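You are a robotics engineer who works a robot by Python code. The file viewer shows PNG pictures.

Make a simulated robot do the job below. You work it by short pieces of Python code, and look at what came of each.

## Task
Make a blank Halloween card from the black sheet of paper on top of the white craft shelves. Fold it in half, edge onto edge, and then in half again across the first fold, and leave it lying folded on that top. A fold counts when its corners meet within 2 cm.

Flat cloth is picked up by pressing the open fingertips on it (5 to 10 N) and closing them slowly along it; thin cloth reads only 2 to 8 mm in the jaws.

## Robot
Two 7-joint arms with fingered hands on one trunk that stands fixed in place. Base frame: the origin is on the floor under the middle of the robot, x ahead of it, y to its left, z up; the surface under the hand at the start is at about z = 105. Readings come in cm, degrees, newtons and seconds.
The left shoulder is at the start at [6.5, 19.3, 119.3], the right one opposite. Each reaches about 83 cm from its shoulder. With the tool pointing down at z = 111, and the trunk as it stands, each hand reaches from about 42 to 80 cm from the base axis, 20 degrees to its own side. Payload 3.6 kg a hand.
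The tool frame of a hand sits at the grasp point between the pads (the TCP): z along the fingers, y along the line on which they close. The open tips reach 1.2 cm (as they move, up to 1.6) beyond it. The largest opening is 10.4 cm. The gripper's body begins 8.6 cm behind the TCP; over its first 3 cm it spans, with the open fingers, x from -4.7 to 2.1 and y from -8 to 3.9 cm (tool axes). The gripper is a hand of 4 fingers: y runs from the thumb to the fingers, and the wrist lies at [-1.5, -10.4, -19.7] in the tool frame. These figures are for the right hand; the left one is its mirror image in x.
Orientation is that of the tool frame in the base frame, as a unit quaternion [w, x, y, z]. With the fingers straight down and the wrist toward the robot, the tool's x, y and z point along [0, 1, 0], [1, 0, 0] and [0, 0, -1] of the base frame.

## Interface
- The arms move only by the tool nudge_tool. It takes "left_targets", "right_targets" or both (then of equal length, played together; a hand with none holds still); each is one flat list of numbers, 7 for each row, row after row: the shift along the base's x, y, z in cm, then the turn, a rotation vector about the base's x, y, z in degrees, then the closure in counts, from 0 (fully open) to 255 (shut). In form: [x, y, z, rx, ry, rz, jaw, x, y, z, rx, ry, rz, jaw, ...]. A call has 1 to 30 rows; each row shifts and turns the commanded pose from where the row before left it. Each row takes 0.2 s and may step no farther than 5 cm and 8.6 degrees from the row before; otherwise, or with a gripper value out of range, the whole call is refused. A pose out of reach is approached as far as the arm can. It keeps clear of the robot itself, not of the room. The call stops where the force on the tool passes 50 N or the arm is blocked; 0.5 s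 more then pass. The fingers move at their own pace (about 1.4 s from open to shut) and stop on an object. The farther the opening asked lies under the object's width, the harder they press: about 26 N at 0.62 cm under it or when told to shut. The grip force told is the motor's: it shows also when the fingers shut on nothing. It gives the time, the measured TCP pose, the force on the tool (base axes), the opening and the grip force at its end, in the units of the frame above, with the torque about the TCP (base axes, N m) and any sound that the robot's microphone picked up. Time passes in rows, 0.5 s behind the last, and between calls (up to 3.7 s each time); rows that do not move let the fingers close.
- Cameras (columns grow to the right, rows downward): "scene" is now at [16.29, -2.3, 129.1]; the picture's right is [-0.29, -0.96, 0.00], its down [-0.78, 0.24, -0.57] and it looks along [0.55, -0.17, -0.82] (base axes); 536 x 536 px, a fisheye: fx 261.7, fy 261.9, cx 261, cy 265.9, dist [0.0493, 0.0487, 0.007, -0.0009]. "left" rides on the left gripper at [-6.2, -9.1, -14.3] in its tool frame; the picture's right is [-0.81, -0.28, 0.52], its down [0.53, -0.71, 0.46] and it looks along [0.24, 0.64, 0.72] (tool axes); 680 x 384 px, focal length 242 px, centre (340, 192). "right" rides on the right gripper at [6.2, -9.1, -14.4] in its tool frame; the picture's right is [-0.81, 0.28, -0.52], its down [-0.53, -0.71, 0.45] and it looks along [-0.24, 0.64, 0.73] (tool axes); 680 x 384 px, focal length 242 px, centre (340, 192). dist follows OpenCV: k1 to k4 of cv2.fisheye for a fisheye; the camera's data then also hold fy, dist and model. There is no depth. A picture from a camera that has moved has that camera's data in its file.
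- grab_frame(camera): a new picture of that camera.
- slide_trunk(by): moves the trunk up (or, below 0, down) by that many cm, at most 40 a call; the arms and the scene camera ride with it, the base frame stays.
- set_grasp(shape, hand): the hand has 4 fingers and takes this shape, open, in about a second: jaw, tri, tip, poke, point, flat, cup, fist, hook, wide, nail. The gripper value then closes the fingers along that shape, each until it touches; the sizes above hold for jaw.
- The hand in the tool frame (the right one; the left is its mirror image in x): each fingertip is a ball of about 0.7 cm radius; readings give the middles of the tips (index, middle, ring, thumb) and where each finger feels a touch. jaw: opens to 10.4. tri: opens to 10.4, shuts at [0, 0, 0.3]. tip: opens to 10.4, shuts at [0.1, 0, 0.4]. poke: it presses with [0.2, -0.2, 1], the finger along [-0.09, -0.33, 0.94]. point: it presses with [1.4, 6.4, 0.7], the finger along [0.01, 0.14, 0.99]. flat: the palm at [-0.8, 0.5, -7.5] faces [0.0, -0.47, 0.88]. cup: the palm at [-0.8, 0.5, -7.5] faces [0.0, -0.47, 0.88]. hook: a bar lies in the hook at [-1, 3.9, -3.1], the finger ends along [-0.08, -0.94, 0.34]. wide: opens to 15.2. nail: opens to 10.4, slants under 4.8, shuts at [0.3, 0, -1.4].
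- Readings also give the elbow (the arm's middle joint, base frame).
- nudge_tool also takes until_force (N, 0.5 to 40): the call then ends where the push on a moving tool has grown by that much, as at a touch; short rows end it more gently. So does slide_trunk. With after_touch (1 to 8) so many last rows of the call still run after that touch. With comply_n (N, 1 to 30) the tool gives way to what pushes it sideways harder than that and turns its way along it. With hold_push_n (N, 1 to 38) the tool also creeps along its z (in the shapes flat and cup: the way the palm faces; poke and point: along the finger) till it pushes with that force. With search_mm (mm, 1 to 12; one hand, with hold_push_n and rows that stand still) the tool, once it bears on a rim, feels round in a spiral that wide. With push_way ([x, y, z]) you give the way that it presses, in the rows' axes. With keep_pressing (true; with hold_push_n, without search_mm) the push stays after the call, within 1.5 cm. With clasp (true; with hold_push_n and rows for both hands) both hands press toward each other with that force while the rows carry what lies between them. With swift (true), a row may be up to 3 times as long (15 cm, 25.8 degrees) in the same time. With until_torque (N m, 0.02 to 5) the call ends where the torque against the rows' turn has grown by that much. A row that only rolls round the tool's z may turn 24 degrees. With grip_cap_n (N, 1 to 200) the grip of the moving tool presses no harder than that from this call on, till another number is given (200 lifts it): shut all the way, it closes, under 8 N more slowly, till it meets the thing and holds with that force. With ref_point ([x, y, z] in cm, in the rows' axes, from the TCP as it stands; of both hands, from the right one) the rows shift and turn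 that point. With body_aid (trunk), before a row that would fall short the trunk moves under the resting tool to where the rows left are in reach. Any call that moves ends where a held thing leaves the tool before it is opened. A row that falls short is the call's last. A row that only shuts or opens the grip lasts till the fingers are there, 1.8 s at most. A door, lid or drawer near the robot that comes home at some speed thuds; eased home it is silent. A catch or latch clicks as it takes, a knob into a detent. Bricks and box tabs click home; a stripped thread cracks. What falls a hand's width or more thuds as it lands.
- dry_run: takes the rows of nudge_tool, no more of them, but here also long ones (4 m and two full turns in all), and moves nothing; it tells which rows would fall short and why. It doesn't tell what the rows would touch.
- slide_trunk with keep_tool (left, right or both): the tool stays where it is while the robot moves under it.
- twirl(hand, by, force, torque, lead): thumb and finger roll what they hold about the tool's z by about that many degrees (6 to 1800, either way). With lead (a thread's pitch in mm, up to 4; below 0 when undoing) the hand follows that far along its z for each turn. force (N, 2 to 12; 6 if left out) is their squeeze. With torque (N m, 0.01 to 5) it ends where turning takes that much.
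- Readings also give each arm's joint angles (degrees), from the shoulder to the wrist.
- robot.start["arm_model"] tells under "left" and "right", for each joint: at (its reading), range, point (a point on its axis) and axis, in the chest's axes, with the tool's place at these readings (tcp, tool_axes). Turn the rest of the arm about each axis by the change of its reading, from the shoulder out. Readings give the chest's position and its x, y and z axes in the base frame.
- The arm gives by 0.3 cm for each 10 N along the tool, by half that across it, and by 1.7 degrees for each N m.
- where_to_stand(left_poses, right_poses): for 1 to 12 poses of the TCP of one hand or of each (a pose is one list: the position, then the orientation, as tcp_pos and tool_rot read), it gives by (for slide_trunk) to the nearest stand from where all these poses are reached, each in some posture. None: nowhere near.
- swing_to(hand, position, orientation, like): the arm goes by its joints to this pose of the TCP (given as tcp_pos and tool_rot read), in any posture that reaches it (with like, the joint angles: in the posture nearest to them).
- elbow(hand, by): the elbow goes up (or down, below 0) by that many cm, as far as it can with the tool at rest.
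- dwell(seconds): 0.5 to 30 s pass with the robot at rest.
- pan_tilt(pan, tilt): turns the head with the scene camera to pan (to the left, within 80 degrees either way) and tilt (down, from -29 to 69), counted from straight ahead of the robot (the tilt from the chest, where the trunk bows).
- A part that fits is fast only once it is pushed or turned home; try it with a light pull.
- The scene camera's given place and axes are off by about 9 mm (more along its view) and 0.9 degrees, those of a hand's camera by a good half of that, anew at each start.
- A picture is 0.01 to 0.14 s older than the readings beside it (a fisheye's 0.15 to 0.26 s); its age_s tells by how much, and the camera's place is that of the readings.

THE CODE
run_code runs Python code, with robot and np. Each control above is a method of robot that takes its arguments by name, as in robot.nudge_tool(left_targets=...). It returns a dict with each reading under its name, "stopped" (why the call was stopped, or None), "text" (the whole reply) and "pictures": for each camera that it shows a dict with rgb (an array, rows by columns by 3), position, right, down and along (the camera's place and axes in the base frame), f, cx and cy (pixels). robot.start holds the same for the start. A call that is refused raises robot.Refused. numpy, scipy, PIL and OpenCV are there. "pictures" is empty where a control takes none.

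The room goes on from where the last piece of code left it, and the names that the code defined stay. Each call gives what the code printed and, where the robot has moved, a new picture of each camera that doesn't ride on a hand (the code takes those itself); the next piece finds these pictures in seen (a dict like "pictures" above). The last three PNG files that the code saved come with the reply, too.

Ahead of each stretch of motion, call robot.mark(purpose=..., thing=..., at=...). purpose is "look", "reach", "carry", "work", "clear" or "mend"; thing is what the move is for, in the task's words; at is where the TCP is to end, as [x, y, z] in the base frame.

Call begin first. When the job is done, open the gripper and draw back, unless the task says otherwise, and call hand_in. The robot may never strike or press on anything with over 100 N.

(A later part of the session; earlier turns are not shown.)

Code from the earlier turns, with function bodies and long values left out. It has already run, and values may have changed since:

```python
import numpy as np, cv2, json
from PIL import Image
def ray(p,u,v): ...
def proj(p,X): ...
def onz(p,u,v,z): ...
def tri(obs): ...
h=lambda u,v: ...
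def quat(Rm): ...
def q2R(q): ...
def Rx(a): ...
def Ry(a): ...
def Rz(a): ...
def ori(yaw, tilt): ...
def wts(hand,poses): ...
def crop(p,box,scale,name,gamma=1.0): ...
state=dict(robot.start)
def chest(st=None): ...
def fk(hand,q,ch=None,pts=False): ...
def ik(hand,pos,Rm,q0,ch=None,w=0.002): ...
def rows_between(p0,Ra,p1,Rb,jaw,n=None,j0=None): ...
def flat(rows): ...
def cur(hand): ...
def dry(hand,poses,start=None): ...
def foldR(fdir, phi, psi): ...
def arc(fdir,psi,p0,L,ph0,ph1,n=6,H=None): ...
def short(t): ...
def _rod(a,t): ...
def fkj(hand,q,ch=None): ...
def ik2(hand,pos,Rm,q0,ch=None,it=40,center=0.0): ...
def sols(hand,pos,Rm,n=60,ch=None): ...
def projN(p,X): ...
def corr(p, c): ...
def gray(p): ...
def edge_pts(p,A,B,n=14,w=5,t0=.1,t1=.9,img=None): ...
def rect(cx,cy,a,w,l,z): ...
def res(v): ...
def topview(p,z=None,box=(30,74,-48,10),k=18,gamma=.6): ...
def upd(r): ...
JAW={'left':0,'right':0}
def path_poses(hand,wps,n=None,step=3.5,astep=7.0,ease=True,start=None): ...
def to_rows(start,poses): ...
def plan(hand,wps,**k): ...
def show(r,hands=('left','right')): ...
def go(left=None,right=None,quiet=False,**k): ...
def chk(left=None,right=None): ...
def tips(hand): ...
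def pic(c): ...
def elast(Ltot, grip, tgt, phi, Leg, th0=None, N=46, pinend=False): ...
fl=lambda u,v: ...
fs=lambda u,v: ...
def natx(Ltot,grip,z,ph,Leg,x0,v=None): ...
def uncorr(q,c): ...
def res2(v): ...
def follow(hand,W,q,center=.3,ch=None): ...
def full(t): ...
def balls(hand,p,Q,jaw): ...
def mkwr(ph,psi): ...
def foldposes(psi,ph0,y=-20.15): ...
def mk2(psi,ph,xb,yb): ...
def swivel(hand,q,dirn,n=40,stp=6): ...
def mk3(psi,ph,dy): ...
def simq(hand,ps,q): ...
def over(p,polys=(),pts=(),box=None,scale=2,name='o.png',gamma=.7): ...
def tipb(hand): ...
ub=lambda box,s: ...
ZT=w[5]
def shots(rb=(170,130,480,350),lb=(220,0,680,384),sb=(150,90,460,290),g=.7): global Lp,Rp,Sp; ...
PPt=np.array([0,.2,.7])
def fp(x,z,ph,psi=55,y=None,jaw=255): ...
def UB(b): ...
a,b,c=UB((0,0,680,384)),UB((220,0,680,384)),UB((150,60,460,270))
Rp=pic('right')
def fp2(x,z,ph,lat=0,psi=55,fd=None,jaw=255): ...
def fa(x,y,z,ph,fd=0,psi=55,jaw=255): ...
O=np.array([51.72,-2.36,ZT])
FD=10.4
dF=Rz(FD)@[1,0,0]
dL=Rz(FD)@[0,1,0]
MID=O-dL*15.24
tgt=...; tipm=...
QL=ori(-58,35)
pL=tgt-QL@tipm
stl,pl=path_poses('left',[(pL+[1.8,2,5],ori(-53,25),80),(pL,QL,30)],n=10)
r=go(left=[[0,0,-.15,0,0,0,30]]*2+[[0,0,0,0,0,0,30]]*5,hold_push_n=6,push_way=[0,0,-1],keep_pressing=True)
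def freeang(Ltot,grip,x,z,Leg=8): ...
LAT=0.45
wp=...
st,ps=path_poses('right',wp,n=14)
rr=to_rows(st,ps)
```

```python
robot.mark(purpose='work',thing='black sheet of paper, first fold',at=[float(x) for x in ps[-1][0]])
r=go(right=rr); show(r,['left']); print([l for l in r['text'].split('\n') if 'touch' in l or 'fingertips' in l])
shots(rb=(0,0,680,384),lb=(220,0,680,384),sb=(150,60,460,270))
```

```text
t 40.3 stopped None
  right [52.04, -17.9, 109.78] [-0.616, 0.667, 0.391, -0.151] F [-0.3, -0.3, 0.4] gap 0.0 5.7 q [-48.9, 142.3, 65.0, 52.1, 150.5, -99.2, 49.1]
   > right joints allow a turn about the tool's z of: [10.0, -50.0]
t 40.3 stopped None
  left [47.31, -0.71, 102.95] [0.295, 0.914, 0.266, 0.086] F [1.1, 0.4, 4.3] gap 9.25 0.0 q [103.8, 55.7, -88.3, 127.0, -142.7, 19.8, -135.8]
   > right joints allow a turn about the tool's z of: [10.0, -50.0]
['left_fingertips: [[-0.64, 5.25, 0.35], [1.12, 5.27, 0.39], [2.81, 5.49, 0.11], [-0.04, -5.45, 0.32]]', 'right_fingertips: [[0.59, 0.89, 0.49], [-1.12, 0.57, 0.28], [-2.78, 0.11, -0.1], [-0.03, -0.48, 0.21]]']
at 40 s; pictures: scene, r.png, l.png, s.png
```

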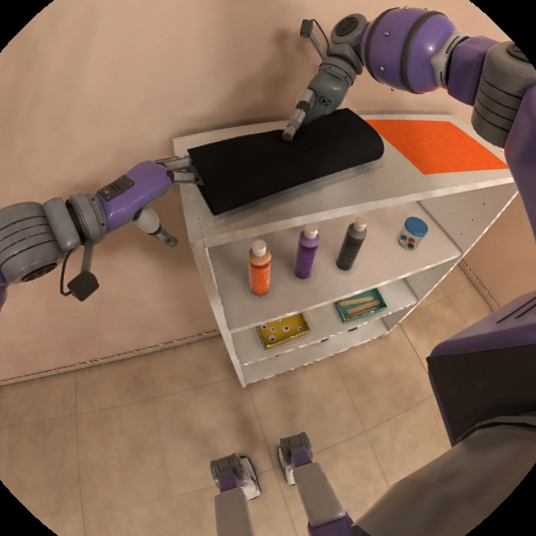

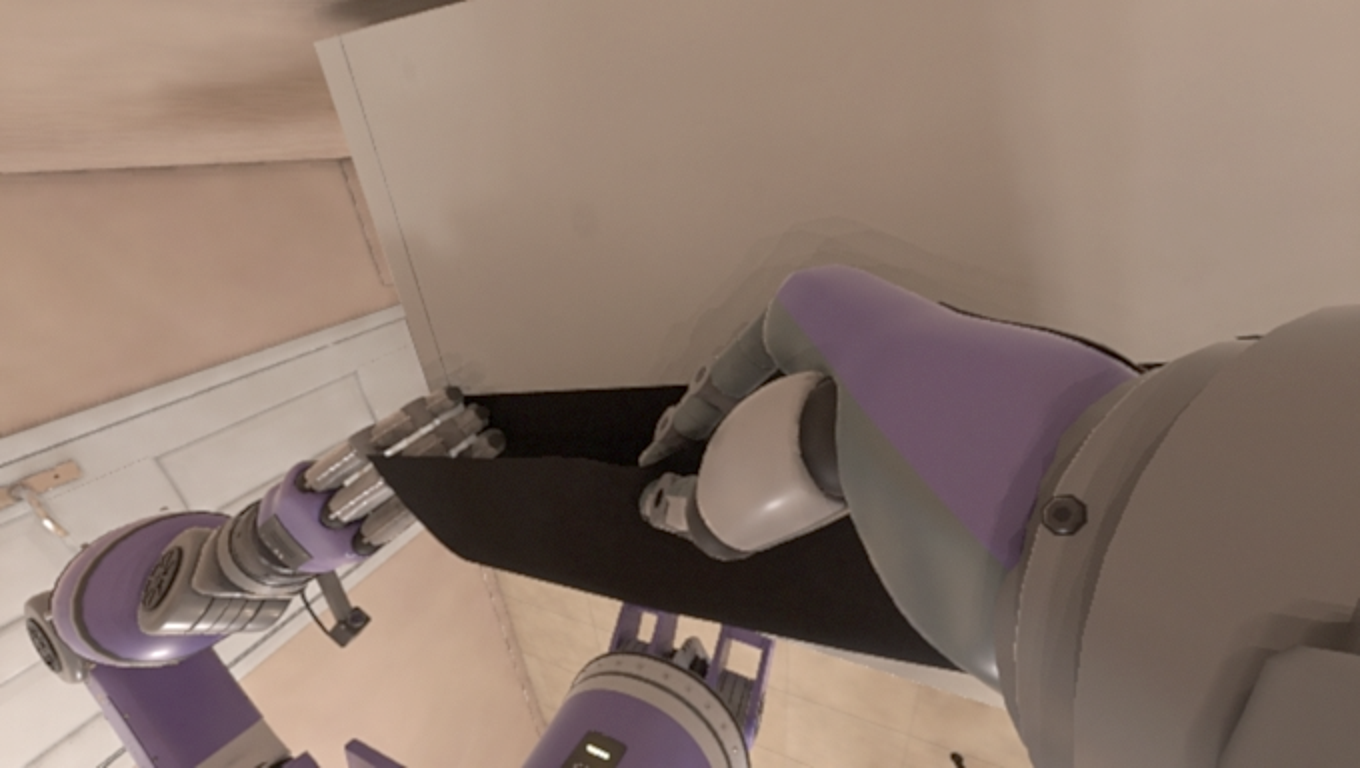

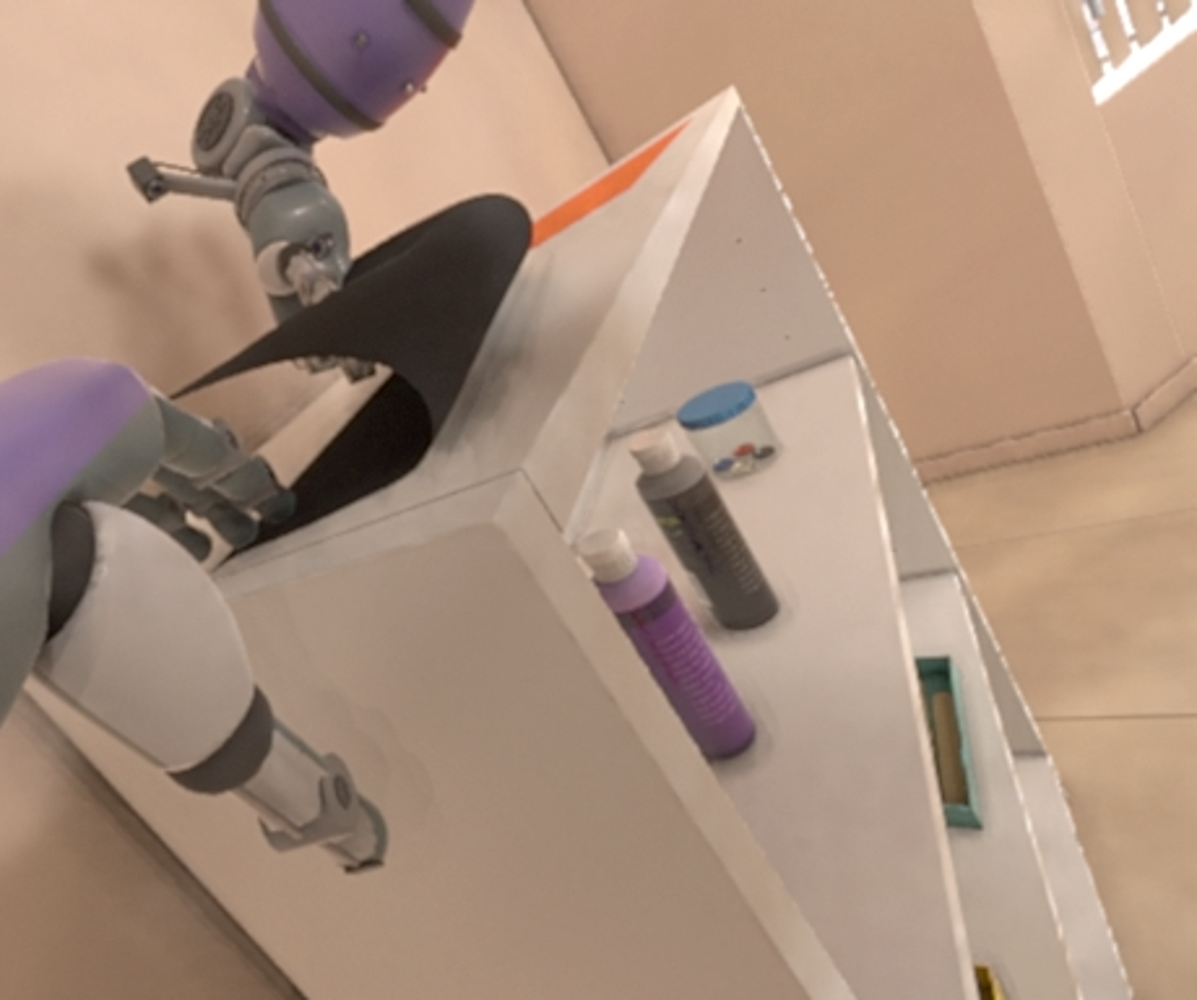

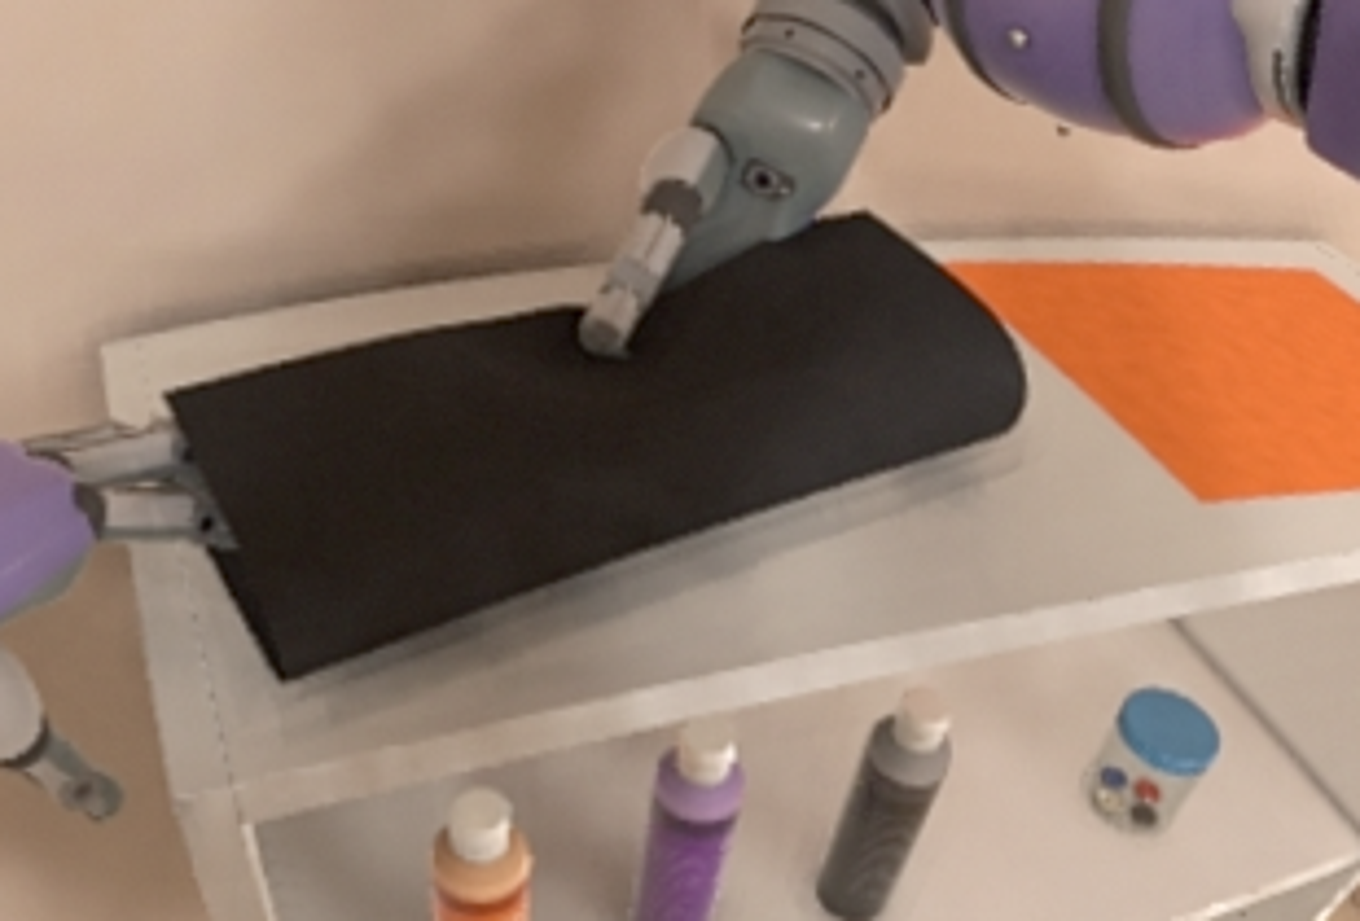

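```python
def bf(X): d=np.array(X)-MID; return np.array([d@dF,d@dL,d[2]])
for u in [(470,395),(580,390),(686,385),(1150,364)]: X=onz(Rp,*a(*u),ZT); print('far edge',X,bf(X))
X,e=tri([(Rp,*a(367,455)),(Lp,*b(170,397)),(Sp,*c(165,396))]); print('flap L',X,e,bf(X))
for z in (109,110,111,112): X=onz(Sp,*c(866,210),z); print('flap R',X,bf(X),np.linalg.norm(X-tri([(Rp,*a(367,455)),(Lp,*b(170,397)),(Sp,*c(165,396))])[0]))
p,Q=cur('right'); print('PP',bf(p+Q@PPt), 'knuckle',p+Q@[-3.44,3.49,-3.25])
print('left edge base',bf(onz(Lp,*b(232,550),ZT)),bf(onz(Lp,*b(340,502),ZT)),bf(onz(Sp,*c(215,553),ZT)),bf(onz(Sp,*c(250,610),ZT)))
# left edge profile: rays against the plane lateral=15.24
def onplane(p,u,v,n,X0):
    o,d=ray(p,u,v); return o+d*((X0-o)@n)/(d@n)
for u in [(232,550),(340,502),(400,477),(425,452),(430,420),(415,385),(380,364),(320,357),(250,368),(170,397)]: print(bf(onplane(Lp,*b(*u),dL,O)))
crop(Lp,(260,50,450,230),5.5,'l.png',.5); crop(Rp,(160,170,400,300),5.5,'r.png',.5)
```

```text
far edge [ 51.33  -2.89 104.77] [-0.48 14.79  0.  ]
far edge [ 52.59 -10.68 104.77] [-0.65  6.9   0.  ]
far edge [ 53.55 -16.54 104.77] [-0.76  0.96  0.  ]
far edge [ 56.06 -32.11 104.77] [ -1.1  -14.81   0.  ]
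flap L [ 50.51  -3.01 110.89] [0.88, 1.36, 0.6] [-1.31 14.82  6.12]
flap R [ 63.56 -36.57 109.  ] [  5.46 -20.55   4.23] 36.061757613277805
flap R [ 61.2  -34.87 110.  ] [  3.46 -18.45   5.23] 33.620381578262936
flap R [ 58.85 -33.17 111.  ] [  1.45 -16.35   6.23] 31.2906043363959
flap R [ 56.49 -31.46 112.  ] [ -0.56 -14.25   7.23] 29.099243099528007
PP [-2.8   0.47  4.68] knuckle [ 53.2  -22.4  106.17]
left edge base [ 0.49 13.22  0.  ] [-5.33 13.96  0.  ] [-1.53 14.9   0.  ] [-5.21 14.9   0.  ]
[-1.52 15.24  0.57]
[-6.2  15.24  0.38]
[-8.3  15.24  0.25]
[-9.33 15.24  0.56]
[-9.94 15.24  1.26]
[-10.12  15.24   2.23]
[-9.64 15.24  3.15]
[-8.35 15.24  4.14]
[-6.37 15.24  4.98]
[-3.41 15.24  5.7 ]
at 40 s; pictures: l.png, r.png
```

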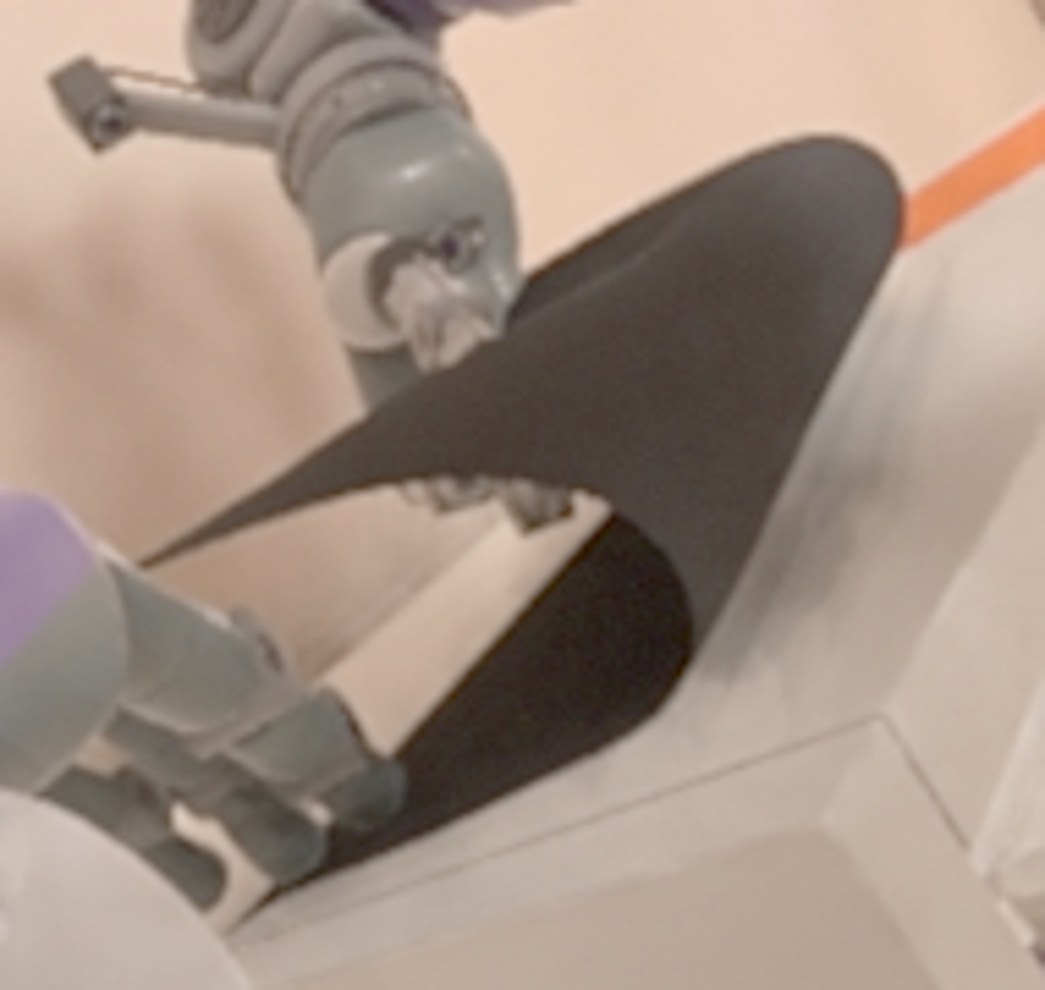

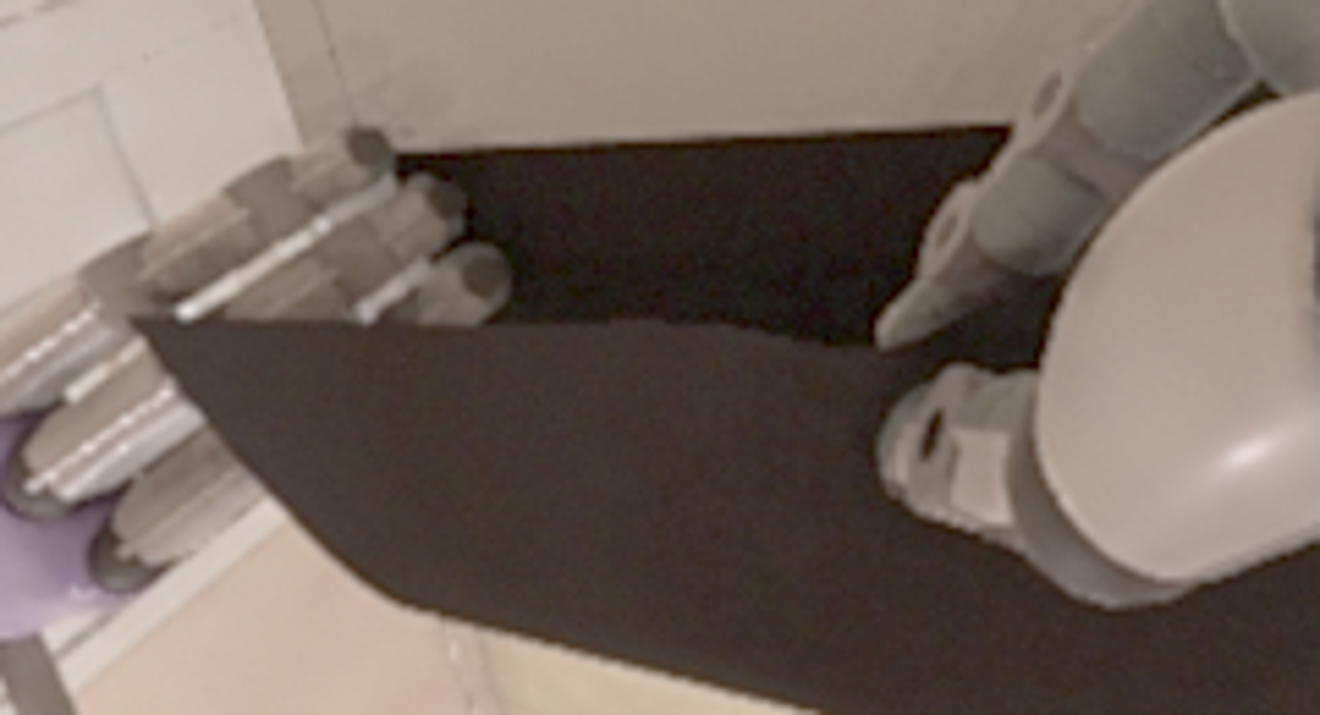

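```python
print('table in R:',[onz(Rp,*a(*u),ZT)[:2] for u in [(314,43),(466,0),(400,300),(430,392),(483,567),(800,642),(990,705)]])
print('table in S:',[onz(Sp,*c(*u),ZT)[:2] for u in [(100,346),(174,795),(1355,570)]])
print('table in L:',[onz(Lp,*b(*u),ZT)[:2] for u in [(497,520),(222,597)]])
Image.fromarray(topview(Rp,box=(36,72,-42,6),k=24,gamma=.5)).save('r.png')
Image.fromarray(topview(Sp,box=(36,72,-42,6),k=24,gamma=.5)).save('s.png')
X,e=tri([(Rp,*a(367,455)),(Sp,*c(165,396))]); print('flap L',X,e,bf(X))
```

```text
table in R: [array([68.62,  0.24]), array([68.73, -8.81]), array([56.83,  0.29]), array([51.12,  0.38]), array([36.5 ,  1.06]), array([ 38.71, -22.04]), array([ 38.29, -30.94])]
table in S: [array([69., -0.]), array([39.26, -0.09]), array([ 37.91, -46.9 ])]
table in L: [array([39.25, -0.11]), array([49.22, -0.59])]
flap L [ 51.09  -2.39 110.88] [0.09, 0.09] [-0.62 15.33  6.11]
at 40 s; pictures: r.png, s.png
```

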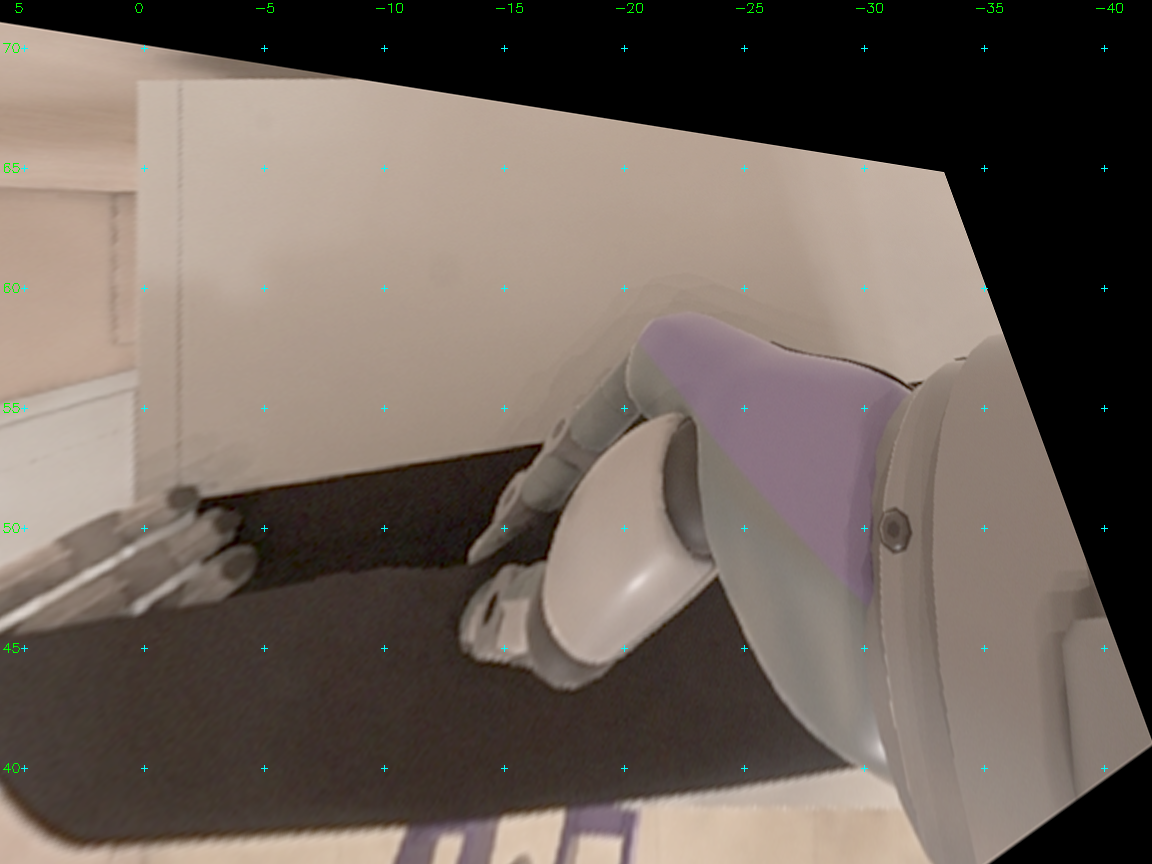

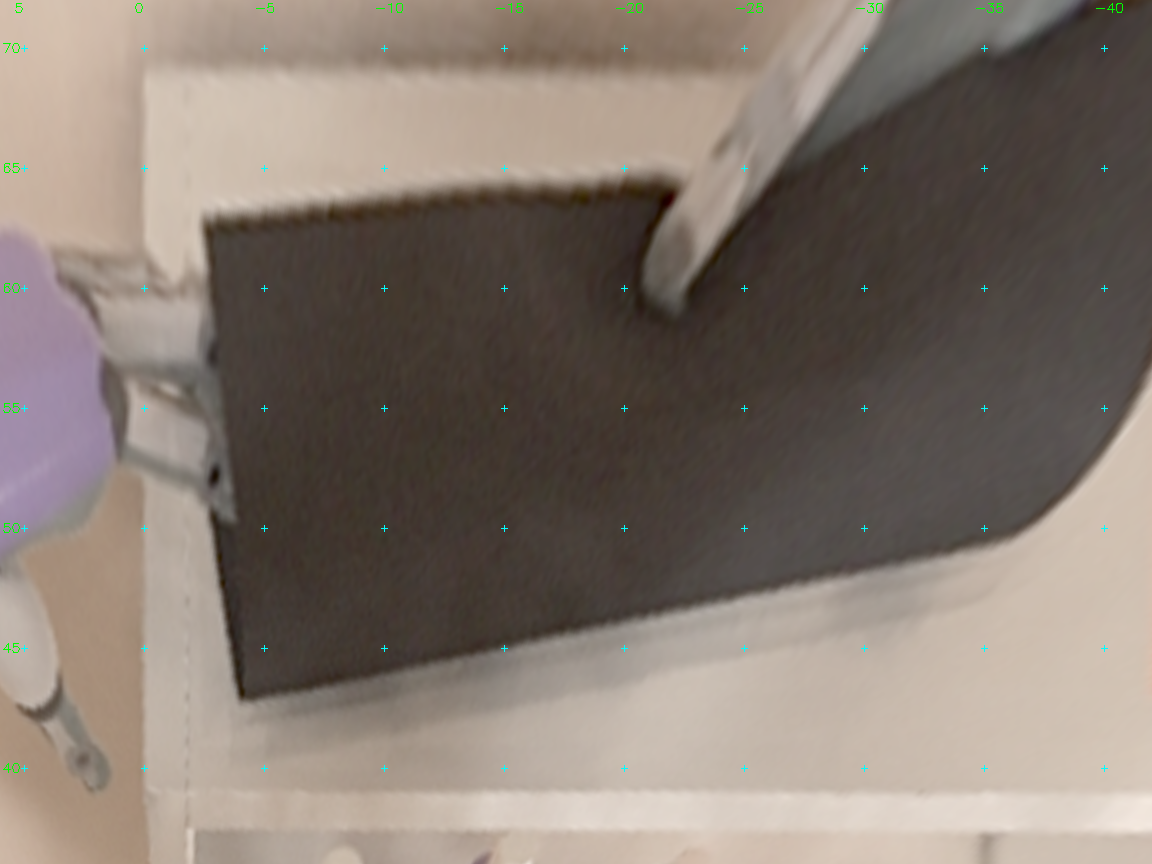

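```python
def rowsrel(hand,dp,drot=(0,0,0),n=4,jaw=None):
    j=JAW[hand] if jaw is None else jaw
    w_=np.sin(np.pi*(np.arange(n)+.5)/n)**.5; w_/=w_.sum()
    return [list(np.array(dp,float)*x)+list(np.array(drot,float)*x)+[j] for x in w_]
robot.mark(purpose='work',thing='black sheet of paper, first fold',at=[50.3,-18.4,109.0])
r=go(right=rowsrel('right',-1.7*dF-.25*dL+[0,0,-.45],(0,0,-1),n=5))
r=go(right=[[0,0,0,0,0,0,255]]*5,hold_push_n=3,push_way=[0,0,-1],keep_pressing=True)
print([l for l in r['text'].split('\n') if 'touch' in l or 'fingertips' in l or 'pressing' in l])
p,Q=cur('right'); print('PP',bf(p+Q@PPt), 'knuckle',p+Q@[-3.44,3.49,-3.25])
shots(rb=(0,0,680,384),lb=(220,0,680,384),sb=(150,60,460,270))
```

```text
t 41.7 stopped None
  right [50.52, -18.53, 109.16] [-0.617, 0.671, 0.385, -0.144] F [-0.8, -0.2, -0.1] gap 0.0 5.5 q [-47.3, 137.3, 64.3, 60.4, 149.8, -95.4, 51.1]
   > right joints allow a turn about the tool's z of: [20.0, -50.0]
t 43.2 stopped None
  right [50.46, -18.55, 108.99] [-0.616, 0.672, 0.385, -0.144] F [0.3, 0.2, 2.6] gap 0.0 10.6 q [-47.5, 137.2, 64.2, 60.5, 149.6, -95.1, 50.9]
   > left_mean force: [0.43, 0.26, 6.4]
   > right_mean force: [0.03, -0.16, 1.22]
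   > right joints allow a turn about the tool's z of: [20.0, -50.0]
['left_still pressing with: 6', 'left_fingertips: [[-0.64, 5.25, 0.35], [1.12, 5.27, 0.39], [2.81, 5.49, 0.11], [-0.04, -5.45, 0.32]]', 'right_still pressing with: 3', 'right_fingertips: [[0.69, 0.75, 0.49], [-1.12, 0.57, 0.28], [-2.78, 0.11, -0.1], [-0.03, -0.48, 0.21]]', 'right_touch: [-, [-1.38, 4.44, -2.82], -, -]']
PP [-4.46  0.12  3.89] knuckle [ 51.54 -23.08 105.4 ]
at 43 s; pictures: scene, r.png, l.png, s.png
```

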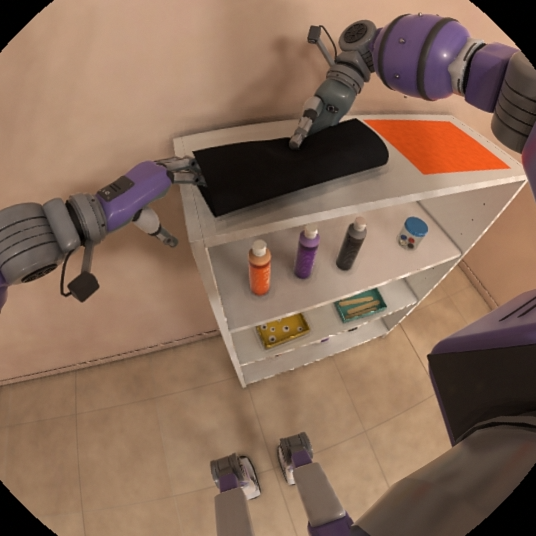

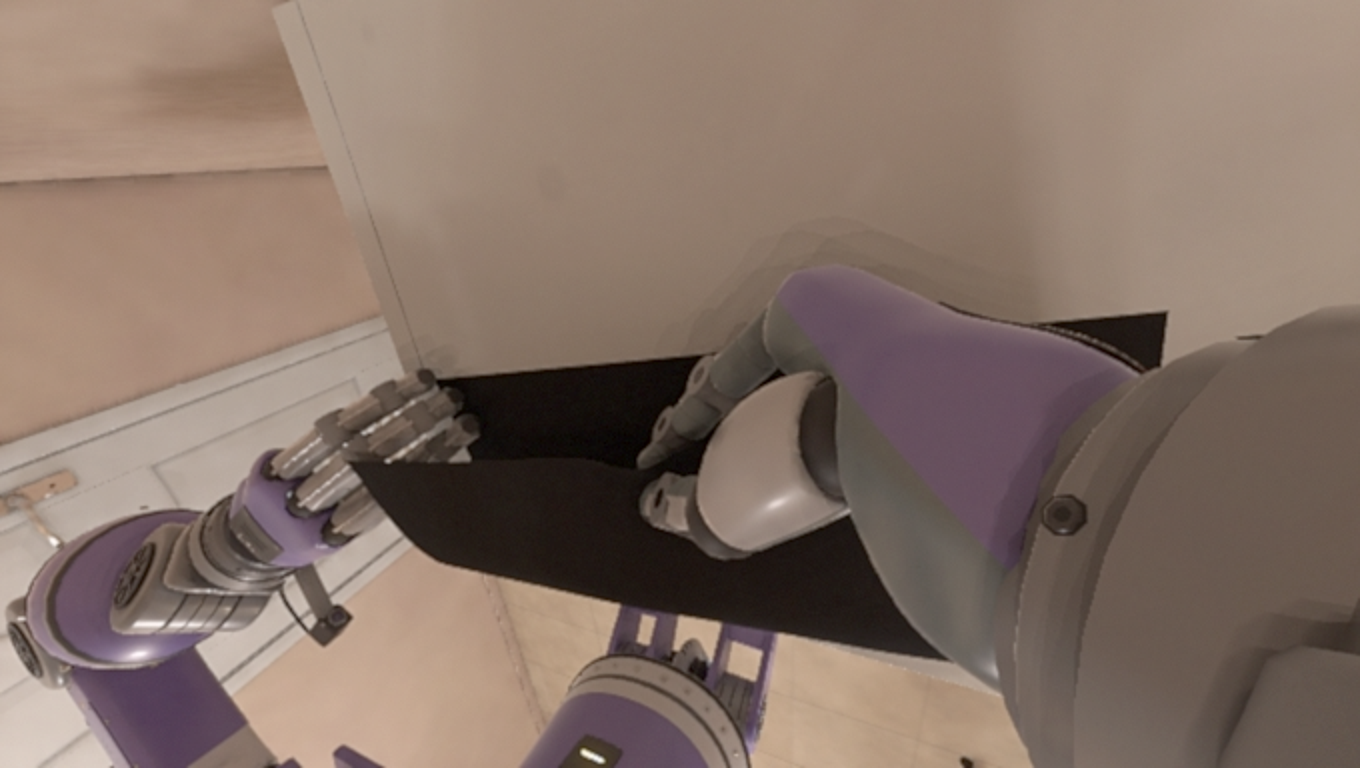

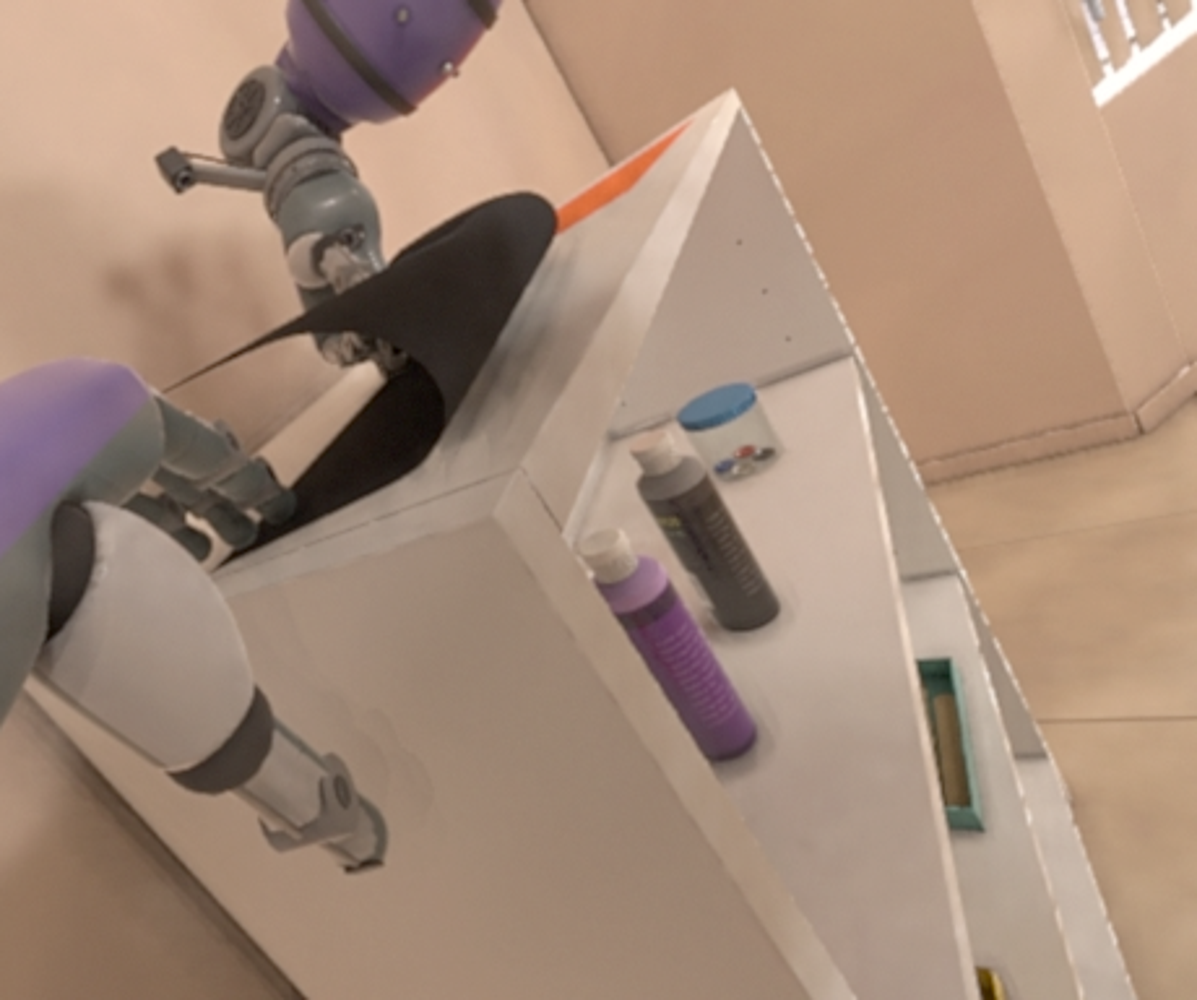

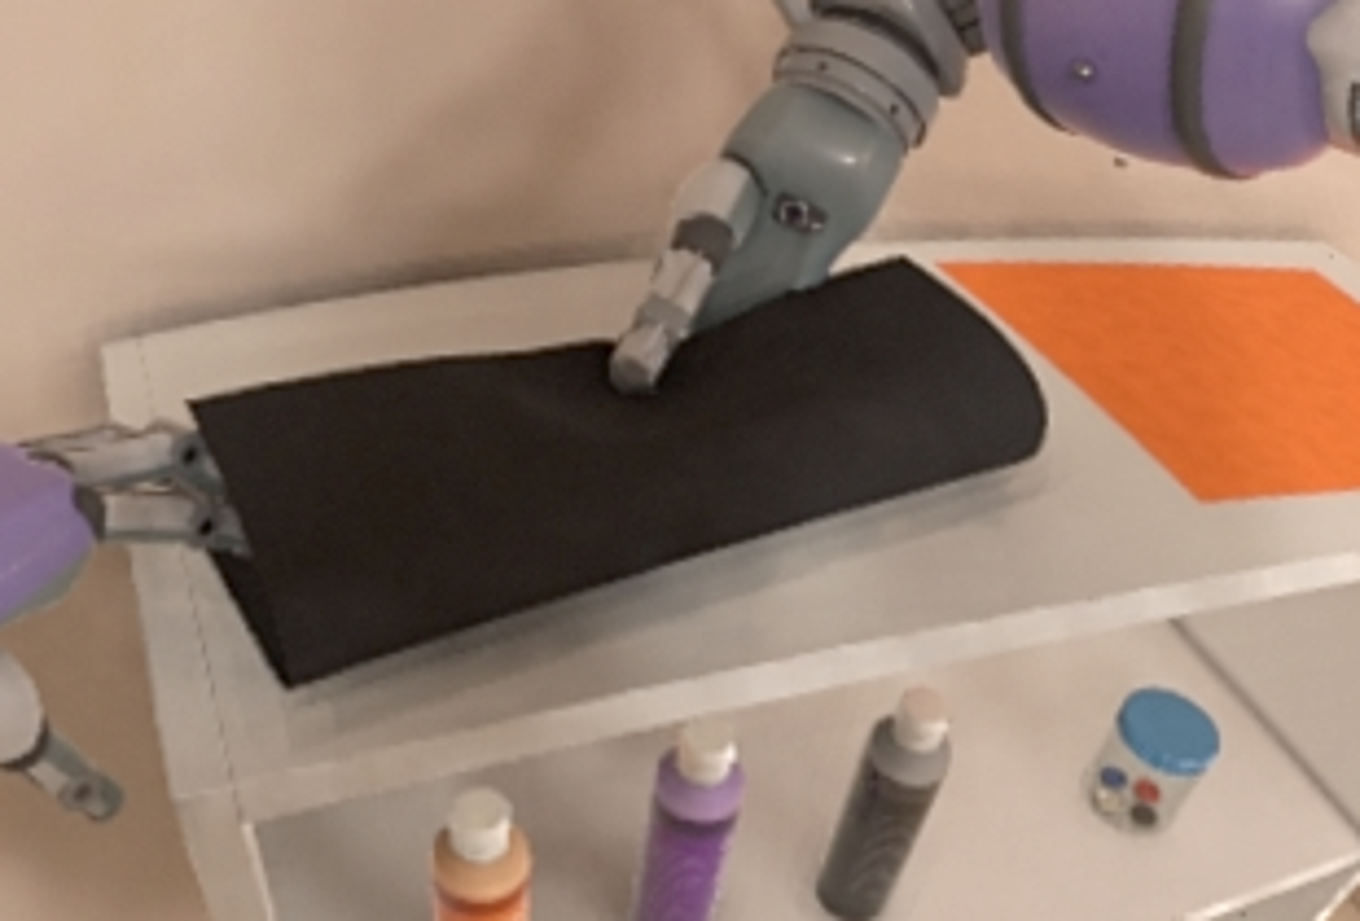

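```python
print('table in R:',[onz(Rp,*a(*u),ZT)[:2] for u in [(272,9),(403,375),(860,657),(990,691)]])
FRr=onz(Rp,*a(1167,311),ZT); FLr=onz(Rp,*a(445,378),ZT); print('FR',FRr,bf(FRr),'far edge L',FLr,bf(FLr),'angle',np.degrees(np.arctan2(FRr[0]-FLr[0],FLr[1]-FRr[1])))
XL,e=tri([(Rp,*a(344,461)),(Sp,*c(189,401))]); print('flap L',XL,e,bf(XL))
for z in (109,110,110.5,111): X=onz(Sp,*c(906,255),z); print('flap R',bf(X),np.linalg.norm(X-XL))
p,Q=cur('right'); print('knuckle',bf(p+Q@[-1.38,4.44,-2.82]))
def bfp(x,l,z): return MID+dF*x+dL*l+[0,0,z]
QC=ori(-40,0); tipm=np.array([1.1,3.45,.4])
pC=bfp(-9.45,.6,0)-QC@tipm; pC[2]=ZT+1.15+5.3; print(pC)
pl0,Ql0=cur('left')
wl=[(pl0+[0,1.2,.9],Ql0,30),(pl0+[-.5,4.8,2.5],ori(-56,32),45),(pl0+[-2,4.5,9.5],ori(-50,18),90),((43.5,-5,115.5),ori(-44,6),120),(pC+[0,1,1.6],QC,120),(pC,QC,120)]
stl,pl=path_poses('left',wl,step=3.2)
for p_,Q_,j in pl:
    B=balls('left',p_,Q_,j); print(p_,int(j),'th',B['th'],'idx',bf(B['idx']),'ring',bf(B['ring']))
print(full(chk(left=to_rows(stl,pl+[(pC-[0,0,5.3],QC,120)]))),simq('left',pl,np.array(state['left_joint angles'])))
```

```text
table in R: [array([68.75,  0.36]), array([51.37,  0.64]), array([ 38.21, -25.3 ]), array([ 38.38, -30.79])]
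FR [ 56.1  -32.41 104.77] [ -1.12 -15.11   0.  ] far edge L [ 51.46  -2.75 104.77] [-0.32 14.9   0.  ] angle 8.87445216050042
flap L [ 50.18  -2.99 111.12] [0.2, 0.2] [-1.63 14.89  6.35]
flap R [  0.52 -18.49   4.23] 33.518783394484984
flap R [ -1.25 -16.49   5.23] 31.405516241532965
flap R [ -2.13 -15.49   5.73] 30.393835575360207
flap R [ -3.01 -14.49   6.23] 29.416277045877802
knuckle [-2.22 -3.59  0.23]
[ 41.72 -17.09 111.22]
[ 47.41   0.65 103.83] 30 th [ 45.37   3.88 100.02] idx [-2.45 14.26  1.46] ring [ 0.53 15.71  1.78]
[ 47.23   2.85 104.57] 37 th [ 45.14   6.05 100.98] idx [-2.18 16.51  1.95] ring [ 0.78 17.99  2.28]
[ 46.86   4.16 105.55] 46 th [ 44.71   7.32 102.22] idx [-2.23 17.96  2.62] ring [ 0.7  19.48  2.96]
[ 46.39   4.11 107.91] 62 th [ 44.13   7.17 105.05] idx [-2.6  18.18  4.44] ring [ 0.29 19.78  4.79]
[ 45.8    3.99 110.95] 78 th [ 43.48   6.9  108.56] idx [-3.14 18.41  6.94] ring [-0.3  20.09  7.3 ]
[ 45.22   3.64 112.85] 92 th [ 42.85   6.4  110.86] idx [-3.75 18.43  8.39] ring [-0.95 20.19  8.77]
[ 44.63   1.57 114.14] 101 th [ 42.22   4.21 112.42] idx [-4.67 16.69  9.39] ring [-1.92 18.52  9.77]
[ 44.05  -1.69 115.11] 110 th [ 41.62   0.81 113.64] idx [-5.81 13.79 10.07] ring [-3.11 15.68 10.46]
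[ 43.53  -4.86 115.5 ] 119 th [ 41.08  -2.5  114.28] idx [-6.92 10.99 10.21] ring [-4.25 12.94 10.61]
[ 43.    -7.62 115.34] 120 th [ 40.5   -5.28 114.21] idx [-7.89  8.42  9.96] ring [-5.26 10.41 10.36]
[ 42.46 -10.41 114.9 ] 120 th [ 39.91  -8.09 113.85] idx [-8.88  5.81  9.43] ring [-6.27  7.84  9.82]
[ 42.03 -12.9  114.25] 120 th [ 39.43 -10.61 113.27] idx [-9.71  3.47  8.7 ] ring [-7.13  5.53  9.1 ]
[ 41.78 -14.88 113.48] 120 th [ 39.13 -12.62 112.58] idx [-10.29   1.61   7.87] ring [-7.73  3.69  8.26]
[ 41.72 -16.26 112.67] 120 th [ 39.03 -14.01 111.82] idx [-10.58   0.29   7.  ] ring [-8.03  2.39  7.4 ]
[ 41.72 -17.09 111.22] 120 th [ 39.03 -14.84 110.37] idx [-10.73  -0.52   5.55] ring [-8.18  1.58  5.95]
every row is in reach (array([ 147.66,    5.67,  -97.97,  103.47,  -93.93,   59.54, -114.95]), np.float64(0.013172955711933025))
at 43 s; pictures: scene
```

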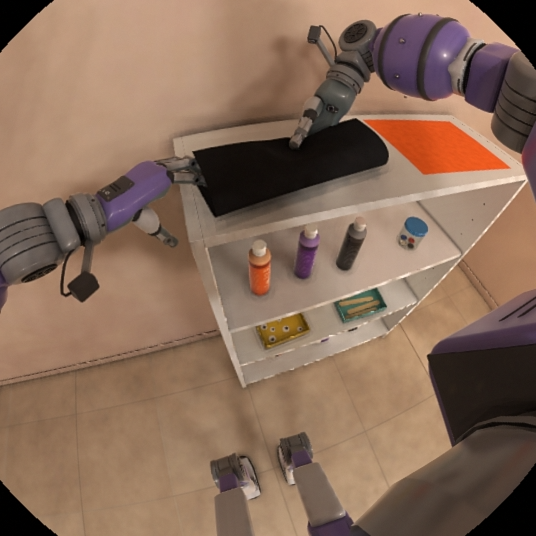

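```python
pC=bfp(-9.55,.3,0)-QC@tipm; pC[2]=ZT+1.15+5.3
wl=[(pl0+[0,1.6,1.4],Ql0,30),(pl0+[-.5,4.8,2.8],ori(-56,32),45),(pl0+[-2,4.5,9.5],ori(-50,18),90),((43.5,-5,115.5),ori(-44,6),120),(pC+[0,1,1.6],QC,120),(pC,QC,120)]
stl,pl=path_poses('left',wl,step=3.2,start=(pl0+[0,0,.8],Ql0))
rl=[[0,0,.8,0,0,0,30]]+to_rows(stl,pl)
robot.mark(purpose='reach',thing='loop of the first fold',at=[float(x) for x in pC])
r=go(left=rl); show(r,['right'])
shots(rb=(0,0,680,384),lb=(220,0,680,384),sb=(150,60,460,270))
```

```text
t 46.9 stopped None
  left [41.85, -17.4, 110.84] [-0.008, 0.907, 0.422, -0.003] F [-0.2, 0.0, 0.0] gap 5.51 0.0 q [145.9, 4.6, -97.3, 102.0, -94.1, 60.8, -115.9]
   > left joints allow a turn about the tool's z of: [40.0, -20.0]
t 46.9 stopped None
  right [50.5, -18.52, 109.0] [-0.616, 0.672, 0.385, -0.143] F [0.5, -0.1, 2.1] gap 0.0 12.6 q [-48.0, 137.3, 64.1, 60.4, 149.7, -94.8, 50.6]
   > left joints allow a turn about the tool's z of: [40.0, -20.0]
at 47 s; pictures: scene, r.png, l.png, s.png
```

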